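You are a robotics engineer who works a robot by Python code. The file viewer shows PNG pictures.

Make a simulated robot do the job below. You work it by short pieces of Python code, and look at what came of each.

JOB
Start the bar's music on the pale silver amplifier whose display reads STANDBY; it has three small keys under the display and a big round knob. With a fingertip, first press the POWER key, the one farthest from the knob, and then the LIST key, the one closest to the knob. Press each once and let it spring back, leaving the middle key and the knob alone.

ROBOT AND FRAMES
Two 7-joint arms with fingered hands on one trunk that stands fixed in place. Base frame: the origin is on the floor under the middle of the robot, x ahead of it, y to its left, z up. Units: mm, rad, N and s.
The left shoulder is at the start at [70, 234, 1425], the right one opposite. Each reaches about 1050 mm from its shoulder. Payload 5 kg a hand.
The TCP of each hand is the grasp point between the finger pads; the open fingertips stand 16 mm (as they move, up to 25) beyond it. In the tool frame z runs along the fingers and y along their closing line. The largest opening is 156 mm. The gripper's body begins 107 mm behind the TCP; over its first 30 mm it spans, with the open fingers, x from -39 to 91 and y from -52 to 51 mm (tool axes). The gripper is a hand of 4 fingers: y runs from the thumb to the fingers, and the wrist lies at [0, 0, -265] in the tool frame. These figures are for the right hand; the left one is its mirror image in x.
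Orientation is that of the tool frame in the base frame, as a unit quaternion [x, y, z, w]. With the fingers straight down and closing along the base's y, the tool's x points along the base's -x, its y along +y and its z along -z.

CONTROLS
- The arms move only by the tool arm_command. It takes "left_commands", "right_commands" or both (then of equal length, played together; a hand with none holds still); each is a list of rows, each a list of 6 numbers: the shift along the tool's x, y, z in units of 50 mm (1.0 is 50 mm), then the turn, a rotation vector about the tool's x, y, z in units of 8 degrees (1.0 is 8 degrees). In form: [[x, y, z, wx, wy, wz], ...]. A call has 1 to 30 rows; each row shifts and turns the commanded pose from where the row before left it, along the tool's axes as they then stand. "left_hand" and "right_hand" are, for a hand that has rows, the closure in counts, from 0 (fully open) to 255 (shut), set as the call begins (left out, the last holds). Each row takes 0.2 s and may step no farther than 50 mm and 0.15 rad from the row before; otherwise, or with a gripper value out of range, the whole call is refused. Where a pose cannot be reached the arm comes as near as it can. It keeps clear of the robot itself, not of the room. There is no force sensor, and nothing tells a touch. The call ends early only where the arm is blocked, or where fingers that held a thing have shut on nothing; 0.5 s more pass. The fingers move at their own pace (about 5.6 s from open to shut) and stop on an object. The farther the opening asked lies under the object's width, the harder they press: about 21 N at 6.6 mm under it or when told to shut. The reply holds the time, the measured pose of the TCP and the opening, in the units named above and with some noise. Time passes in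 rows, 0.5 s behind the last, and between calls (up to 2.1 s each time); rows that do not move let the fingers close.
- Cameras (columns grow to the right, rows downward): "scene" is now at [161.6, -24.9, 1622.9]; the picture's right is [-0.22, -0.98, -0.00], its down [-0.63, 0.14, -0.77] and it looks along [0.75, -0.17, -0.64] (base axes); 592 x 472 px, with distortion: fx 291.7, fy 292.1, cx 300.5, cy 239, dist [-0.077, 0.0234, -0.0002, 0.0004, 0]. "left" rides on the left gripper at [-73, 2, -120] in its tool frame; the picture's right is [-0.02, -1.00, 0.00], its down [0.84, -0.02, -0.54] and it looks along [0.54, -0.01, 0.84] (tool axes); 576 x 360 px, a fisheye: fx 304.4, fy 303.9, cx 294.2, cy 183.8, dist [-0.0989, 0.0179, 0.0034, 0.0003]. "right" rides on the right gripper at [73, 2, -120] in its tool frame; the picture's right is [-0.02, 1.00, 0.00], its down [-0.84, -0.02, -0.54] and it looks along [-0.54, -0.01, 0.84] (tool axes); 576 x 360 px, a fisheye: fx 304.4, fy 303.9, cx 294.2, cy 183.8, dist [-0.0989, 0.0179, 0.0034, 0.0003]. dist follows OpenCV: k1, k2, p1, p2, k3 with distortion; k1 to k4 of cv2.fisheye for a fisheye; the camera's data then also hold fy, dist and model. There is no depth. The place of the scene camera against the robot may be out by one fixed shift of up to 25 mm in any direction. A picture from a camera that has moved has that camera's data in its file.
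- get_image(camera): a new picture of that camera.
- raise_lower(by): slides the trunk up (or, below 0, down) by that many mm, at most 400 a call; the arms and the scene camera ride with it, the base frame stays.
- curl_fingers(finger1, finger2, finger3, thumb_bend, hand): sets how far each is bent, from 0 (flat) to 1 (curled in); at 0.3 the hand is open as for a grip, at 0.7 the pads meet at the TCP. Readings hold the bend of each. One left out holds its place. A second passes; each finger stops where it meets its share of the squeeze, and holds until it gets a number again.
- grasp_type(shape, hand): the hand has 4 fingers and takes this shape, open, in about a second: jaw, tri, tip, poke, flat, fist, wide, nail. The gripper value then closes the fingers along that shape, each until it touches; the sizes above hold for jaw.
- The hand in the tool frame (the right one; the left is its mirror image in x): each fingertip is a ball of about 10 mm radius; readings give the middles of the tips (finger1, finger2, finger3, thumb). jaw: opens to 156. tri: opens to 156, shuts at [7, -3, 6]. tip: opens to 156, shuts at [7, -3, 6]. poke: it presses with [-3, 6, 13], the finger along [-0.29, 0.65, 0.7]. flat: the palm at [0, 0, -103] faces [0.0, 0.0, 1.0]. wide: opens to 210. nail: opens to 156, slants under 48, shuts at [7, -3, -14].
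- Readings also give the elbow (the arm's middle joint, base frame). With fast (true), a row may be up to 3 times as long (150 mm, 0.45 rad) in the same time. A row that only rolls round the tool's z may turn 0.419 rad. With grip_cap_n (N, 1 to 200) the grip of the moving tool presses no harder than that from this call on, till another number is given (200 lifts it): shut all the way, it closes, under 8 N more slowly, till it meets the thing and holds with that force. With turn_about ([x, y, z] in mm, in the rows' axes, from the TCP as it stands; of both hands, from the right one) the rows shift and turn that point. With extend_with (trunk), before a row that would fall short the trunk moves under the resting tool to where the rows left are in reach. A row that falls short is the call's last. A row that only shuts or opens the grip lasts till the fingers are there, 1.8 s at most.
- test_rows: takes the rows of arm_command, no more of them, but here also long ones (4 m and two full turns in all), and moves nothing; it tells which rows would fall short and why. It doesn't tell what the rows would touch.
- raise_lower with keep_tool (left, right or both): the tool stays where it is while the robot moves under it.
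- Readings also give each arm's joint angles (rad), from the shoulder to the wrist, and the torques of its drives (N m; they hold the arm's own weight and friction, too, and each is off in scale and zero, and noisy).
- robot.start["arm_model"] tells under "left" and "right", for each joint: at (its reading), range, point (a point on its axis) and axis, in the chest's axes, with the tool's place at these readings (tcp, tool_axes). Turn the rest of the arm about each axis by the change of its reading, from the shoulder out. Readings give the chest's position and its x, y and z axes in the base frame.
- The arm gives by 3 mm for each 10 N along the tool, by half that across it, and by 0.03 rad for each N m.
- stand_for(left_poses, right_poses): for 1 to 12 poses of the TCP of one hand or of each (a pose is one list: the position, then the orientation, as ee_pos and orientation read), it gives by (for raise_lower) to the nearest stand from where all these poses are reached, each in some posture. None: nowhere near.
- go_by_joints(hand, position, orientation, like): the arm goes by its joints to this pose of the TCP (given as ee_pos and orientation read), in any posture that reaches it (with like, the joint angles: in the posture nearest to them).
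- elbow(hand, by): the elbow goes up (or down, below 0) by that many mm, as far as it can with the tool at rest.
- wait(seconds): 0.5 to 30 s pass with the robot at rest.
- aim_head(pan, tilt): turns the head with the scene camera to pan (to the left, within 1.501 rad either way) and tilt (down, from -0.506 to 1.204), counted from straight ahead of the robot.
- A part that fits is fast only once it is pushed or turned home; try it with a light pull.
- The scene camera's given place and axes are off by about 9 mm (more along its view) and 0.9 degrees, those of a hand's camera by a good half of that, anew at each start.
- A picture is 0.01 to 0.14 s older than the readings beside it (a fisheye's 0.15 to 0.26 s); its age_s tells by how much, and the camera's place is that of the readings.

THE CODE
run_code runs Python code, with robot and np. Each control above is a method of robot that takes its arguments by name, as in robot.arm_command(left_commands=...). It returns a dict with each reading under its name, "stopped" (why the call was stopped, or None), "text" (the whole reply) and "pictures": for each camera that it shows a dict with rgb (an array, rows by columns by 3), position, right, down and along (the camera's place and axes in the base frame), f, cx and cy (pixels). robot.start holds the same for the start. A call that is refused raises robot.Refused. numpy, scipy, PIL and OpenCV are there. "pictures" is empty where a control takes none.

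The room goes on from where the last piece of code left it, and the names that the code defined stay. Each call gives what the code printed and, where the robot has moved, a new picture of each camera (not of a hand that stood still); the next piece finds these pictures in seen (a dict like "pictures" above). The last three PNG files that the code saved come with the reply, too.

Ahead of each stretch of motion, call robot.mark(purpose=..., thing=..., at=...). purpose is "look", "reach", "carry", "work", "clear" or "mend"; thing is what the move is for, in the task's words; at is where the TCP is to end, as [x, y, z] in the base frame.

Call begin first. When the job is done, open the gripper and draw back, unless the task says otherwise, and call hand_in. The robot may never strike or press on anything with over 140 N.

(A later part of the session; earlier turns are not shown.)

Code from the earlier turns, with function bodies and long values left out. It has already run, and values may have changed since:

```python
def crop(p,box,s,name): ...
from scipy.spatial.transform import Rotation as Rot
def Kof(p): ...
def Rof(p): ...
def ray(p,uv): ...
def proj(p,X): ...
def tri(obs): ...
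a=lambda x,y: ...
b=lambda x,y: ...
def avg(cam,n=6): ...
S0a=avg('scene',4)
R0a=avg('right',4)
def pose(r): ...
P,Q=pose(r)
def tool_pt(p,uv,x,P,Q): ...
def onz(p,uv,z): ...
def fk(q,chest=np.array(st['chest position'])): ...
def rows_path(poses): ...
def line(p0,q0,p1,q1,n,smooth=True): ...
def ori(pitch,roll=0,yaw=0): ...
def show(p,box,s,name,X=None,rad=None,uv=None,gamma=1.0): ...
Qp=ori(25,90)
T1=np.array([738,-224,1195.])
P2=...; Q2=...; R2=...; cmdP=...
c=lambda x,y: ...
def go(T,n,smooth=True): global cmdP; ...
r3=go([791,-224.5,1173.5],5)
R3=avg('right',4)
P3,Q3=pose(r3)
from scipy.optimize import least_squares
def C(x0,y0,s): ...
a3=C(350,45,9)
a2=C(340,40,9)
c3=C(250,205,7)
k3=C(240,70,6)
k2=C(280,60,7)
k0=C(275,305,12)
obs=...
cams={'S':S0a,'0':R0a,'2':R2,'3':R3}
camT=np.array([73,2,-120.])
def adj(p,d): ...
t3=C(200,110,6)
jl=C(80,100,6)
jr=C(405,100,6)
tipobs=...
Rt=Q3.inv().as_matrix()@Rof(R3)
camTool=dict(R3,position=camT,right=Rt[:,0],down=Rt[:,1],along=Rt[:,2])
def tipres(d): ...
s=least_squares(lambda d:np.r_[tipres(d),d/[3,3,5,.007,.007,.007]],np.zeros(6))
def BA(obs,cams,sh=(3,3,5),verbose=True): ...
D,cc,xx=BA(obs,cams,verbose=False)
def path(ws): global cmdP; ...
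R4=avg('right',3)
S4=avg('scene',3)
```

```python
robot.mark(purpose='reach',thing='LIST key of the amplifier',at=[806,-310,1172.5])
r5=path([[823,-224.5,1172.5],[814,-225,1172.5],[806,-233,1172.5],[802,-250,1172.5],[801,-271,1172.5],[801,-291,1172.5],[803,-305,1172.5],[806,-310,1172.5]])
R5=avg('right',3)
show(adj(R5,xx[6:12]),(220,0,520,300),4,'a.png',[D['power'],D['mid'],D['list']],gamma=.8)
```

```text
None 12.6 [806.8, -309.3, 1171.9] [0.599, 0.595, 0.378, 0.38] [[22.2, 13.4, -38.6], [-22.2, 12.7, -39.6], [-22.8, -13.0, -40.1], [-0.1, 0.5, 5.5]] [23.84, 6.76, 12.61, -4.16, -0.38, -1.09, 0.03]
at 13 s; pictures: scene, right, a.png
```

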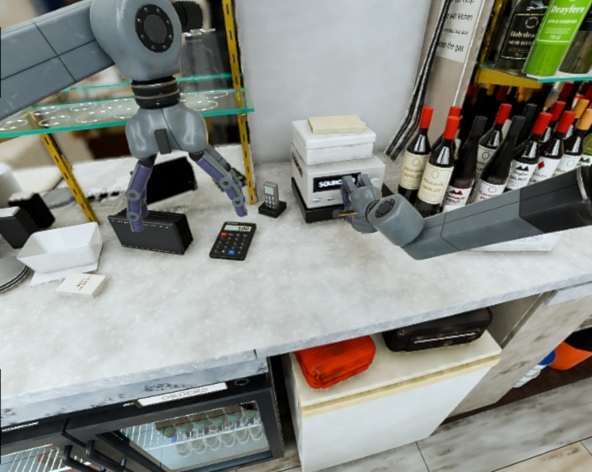

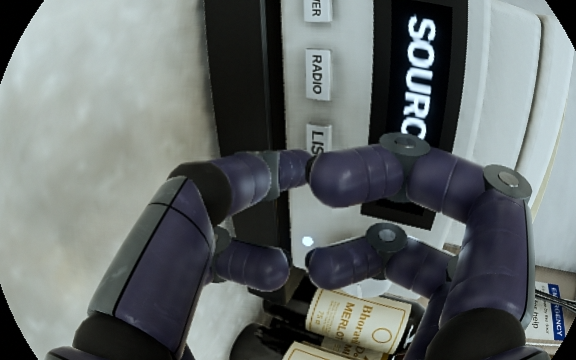

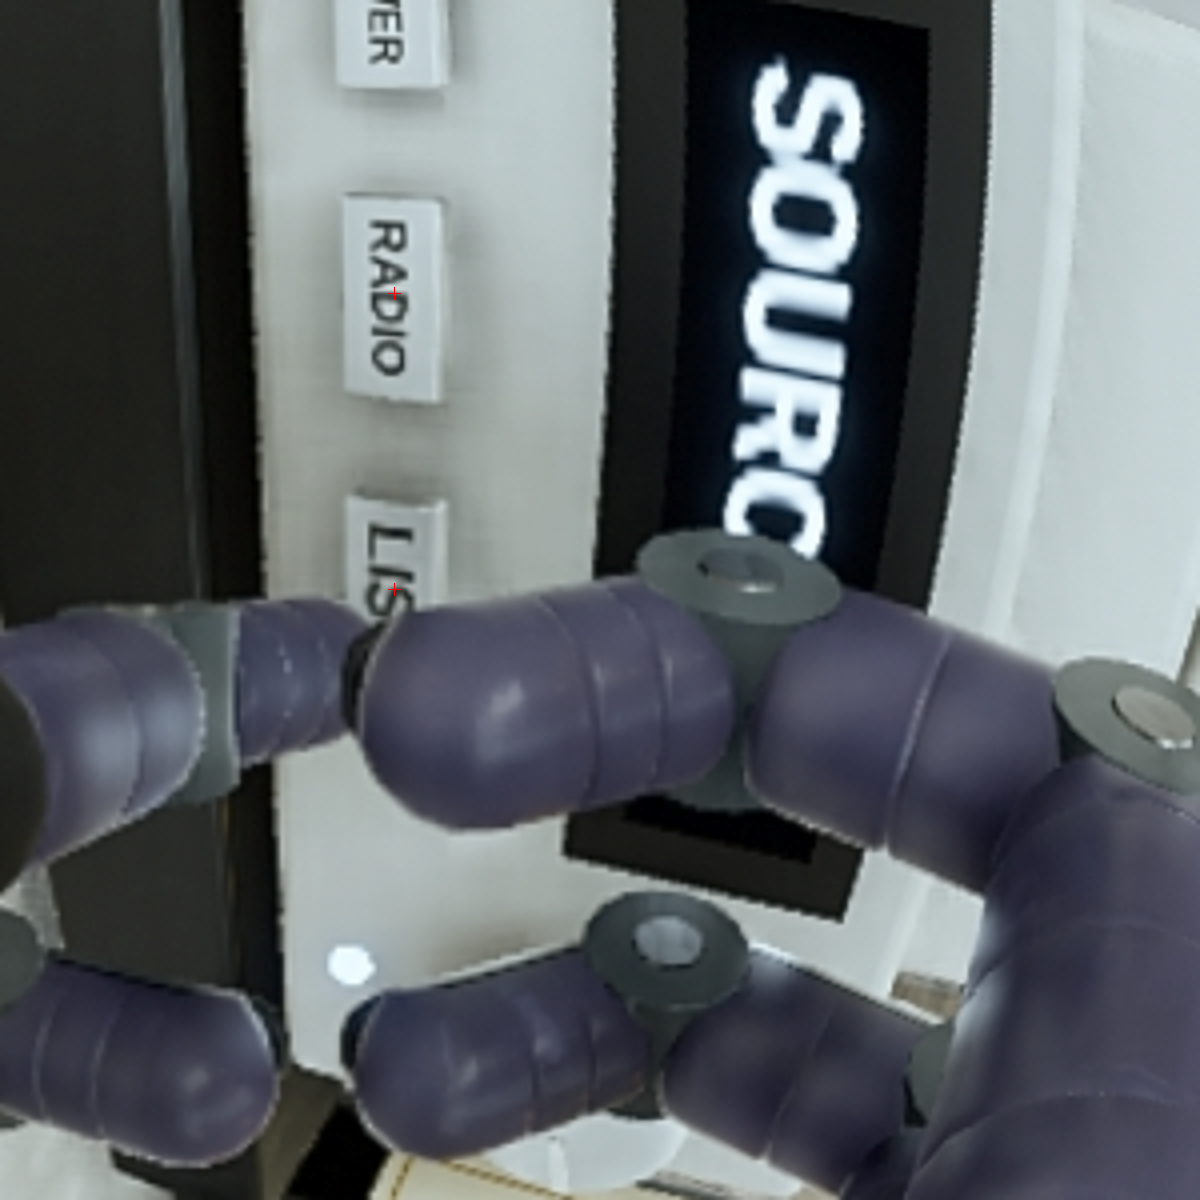

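```python
robot.mark(purpose='work',thing='LIST key of the amplifier',at=[829,-310,1172.5])
r6=path([[x,-310,1172.5] for x in (812,818,822.5,825.5,827.7,829)])
R6=avg('right',2)
show(R6,(220,0,520,330),3,'a.png',gamma=.8)
```

```text
None 14.1 [825.8, -308.2, 1172.6] [0.598, 0.597, 0.379, 0.378] [[22.2, 13.4, -38.6], [-22.2, 12.7, -39.6], [-22.8, -13.0, -40.1], [-1.1, -0.9, 6.3]] [27.14, 5.14, 13.4, -7.56, 0.19, -1.96, 0.02]
at 14 s; pictures: scene, right, a.png
```

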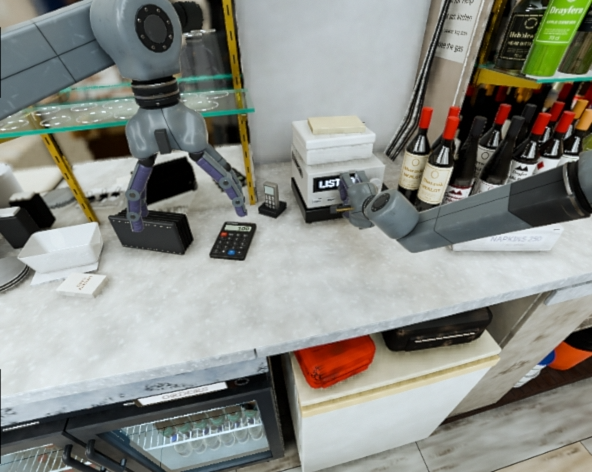

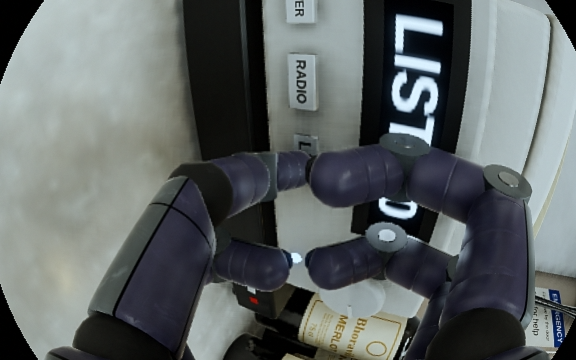

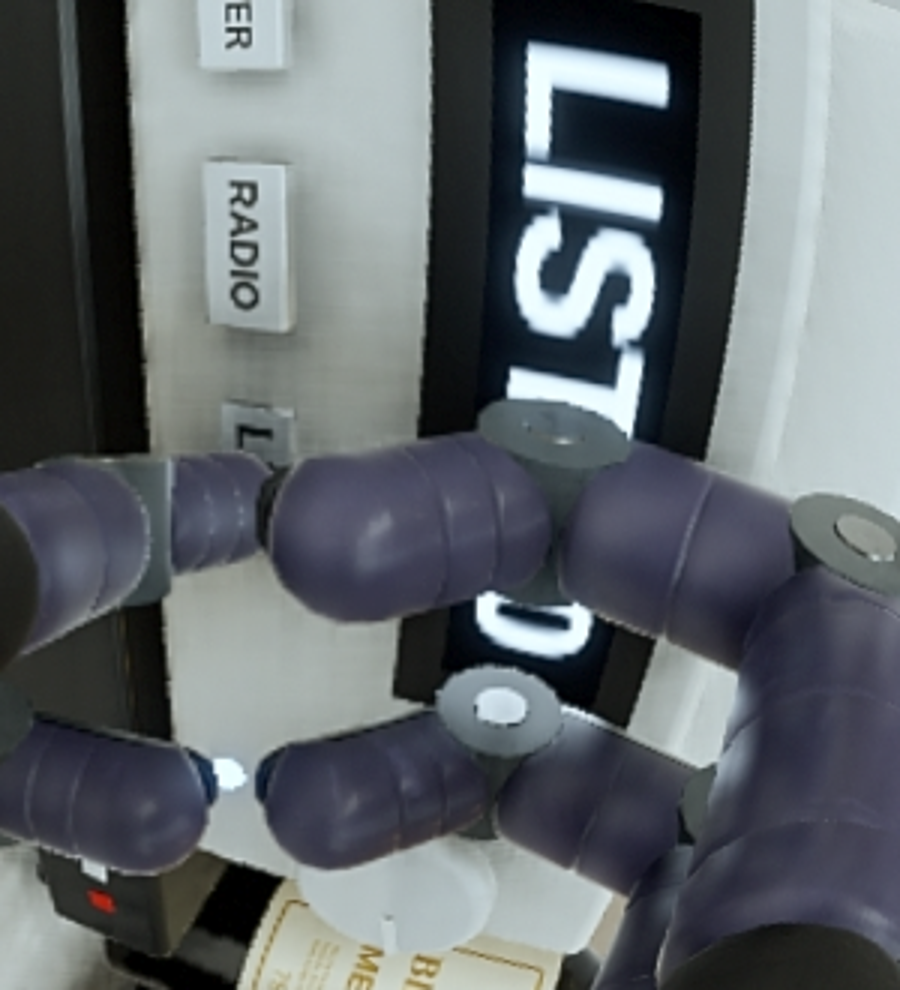

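```python
ws=[[822,-310,1172.5],[810,-310,1173],[792,-311,1178],[768,-317,1190],[742,-327,1206],[718,-338,1222],[700,-346,1234],[690,-350,1240]]
t=robot.test_rows(right_commands=rows_path([(cmdP,Qp)]+[(np.array(w,float),Qp) for w in ws]));print(t['text'])
if 'every row' in t['text']:
    robot.mark(purpose='clear',thing='LIST key of the amplifier',at=ws[-1])
    r7=path(ws)
    if r7['stopped'] is None:
        r8=robot.grasp_type(shape='jaw',hand='right');print(r8['right_finger_gap'],r8['right_ee_pos'])
    R7=avg('right',3);S7=avg('scene',3)
    show(R7,(150,0,450,260),4,None).rotate(90,expand=True).save('a.png')
    show(S7,(280,105,410,235),8,'b.png')
```

```text
every row is in reach
right fingertips at the last pose, as now bent (base frame): [[662.0, -328.0, 1269.0], [660.0, -372.0, 1269.0], [650.0, -372.0, 1245.0], [696.0, -351.0, 1237.0]]
None 16.2 [690.7, -349.5, 1240.3] [0.597, 0.596, 0.38, 0.38] [[22.2, 13.4, -38.6], [-22.2, 12.7, -39.6], [-22.8, -13.0, -40.1], [-0.3, 0.7, 6.0]] [14.71, 15.47, 13.84, -1.79, -0.7, -0.6, 0.09]
148.1 [691.1, -348.8, 1238.6]
at 17 s; pictures: scene, right, a.png, b.png
```

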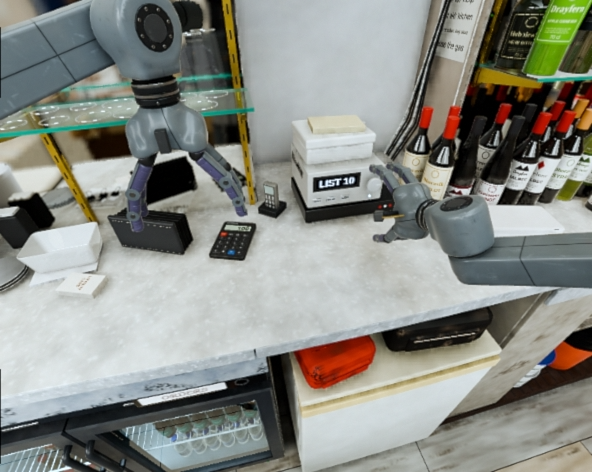

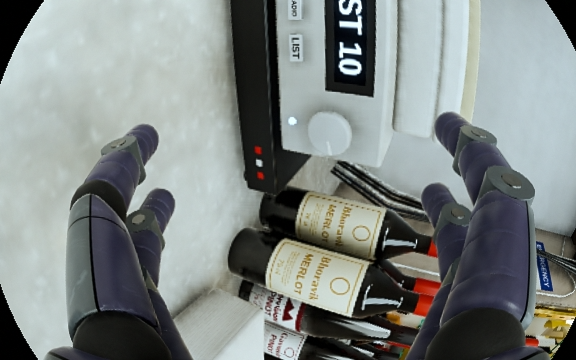

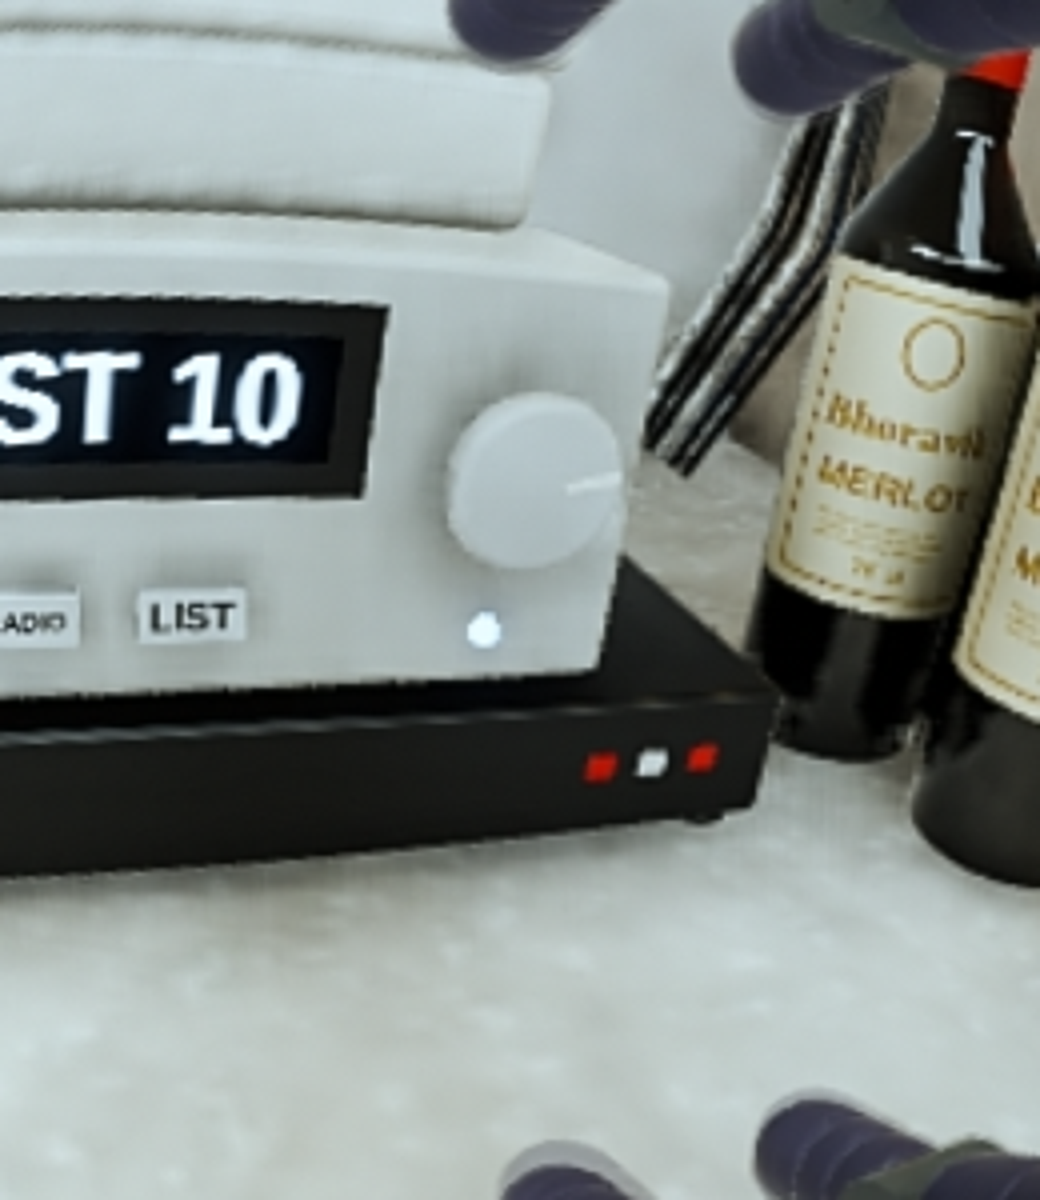

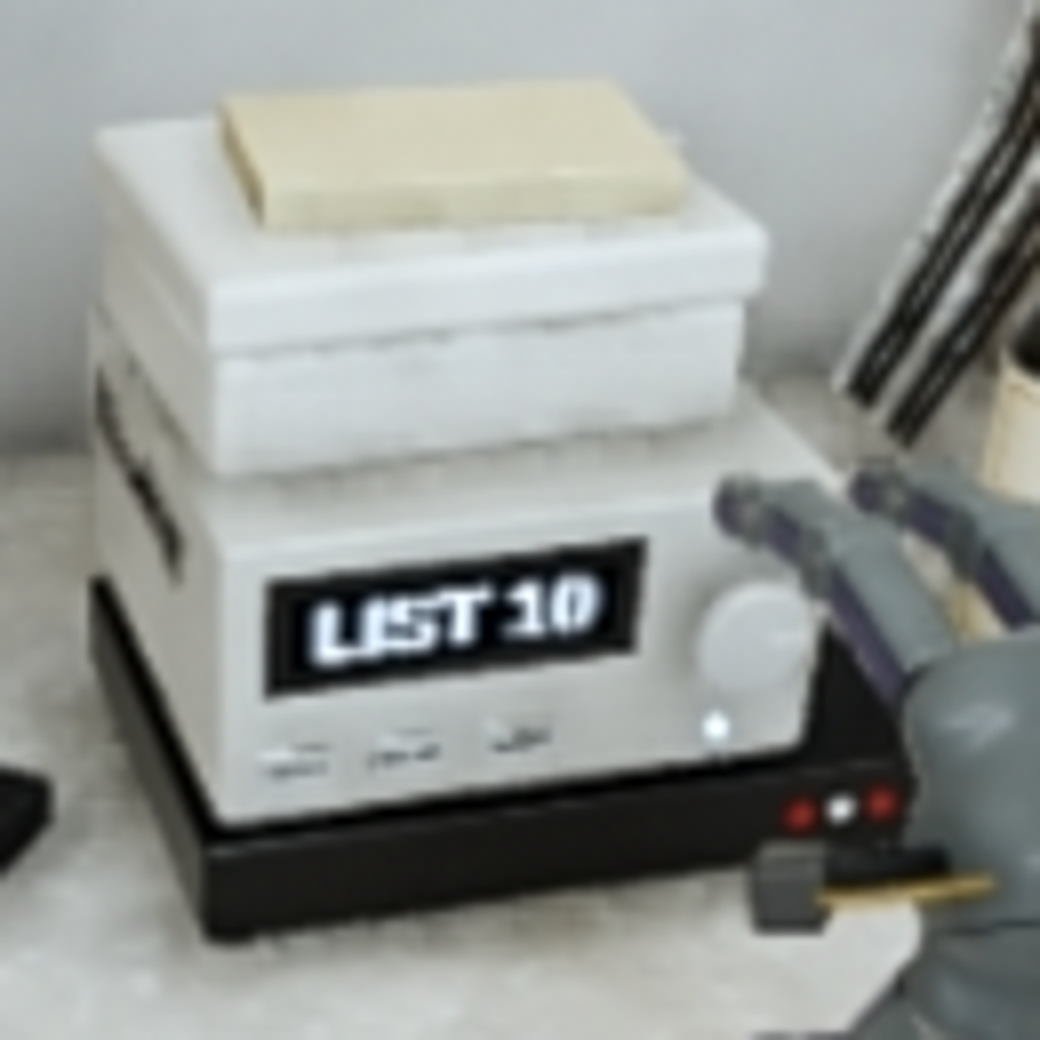

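Request:
hand_in()

```text
Handed in.
```

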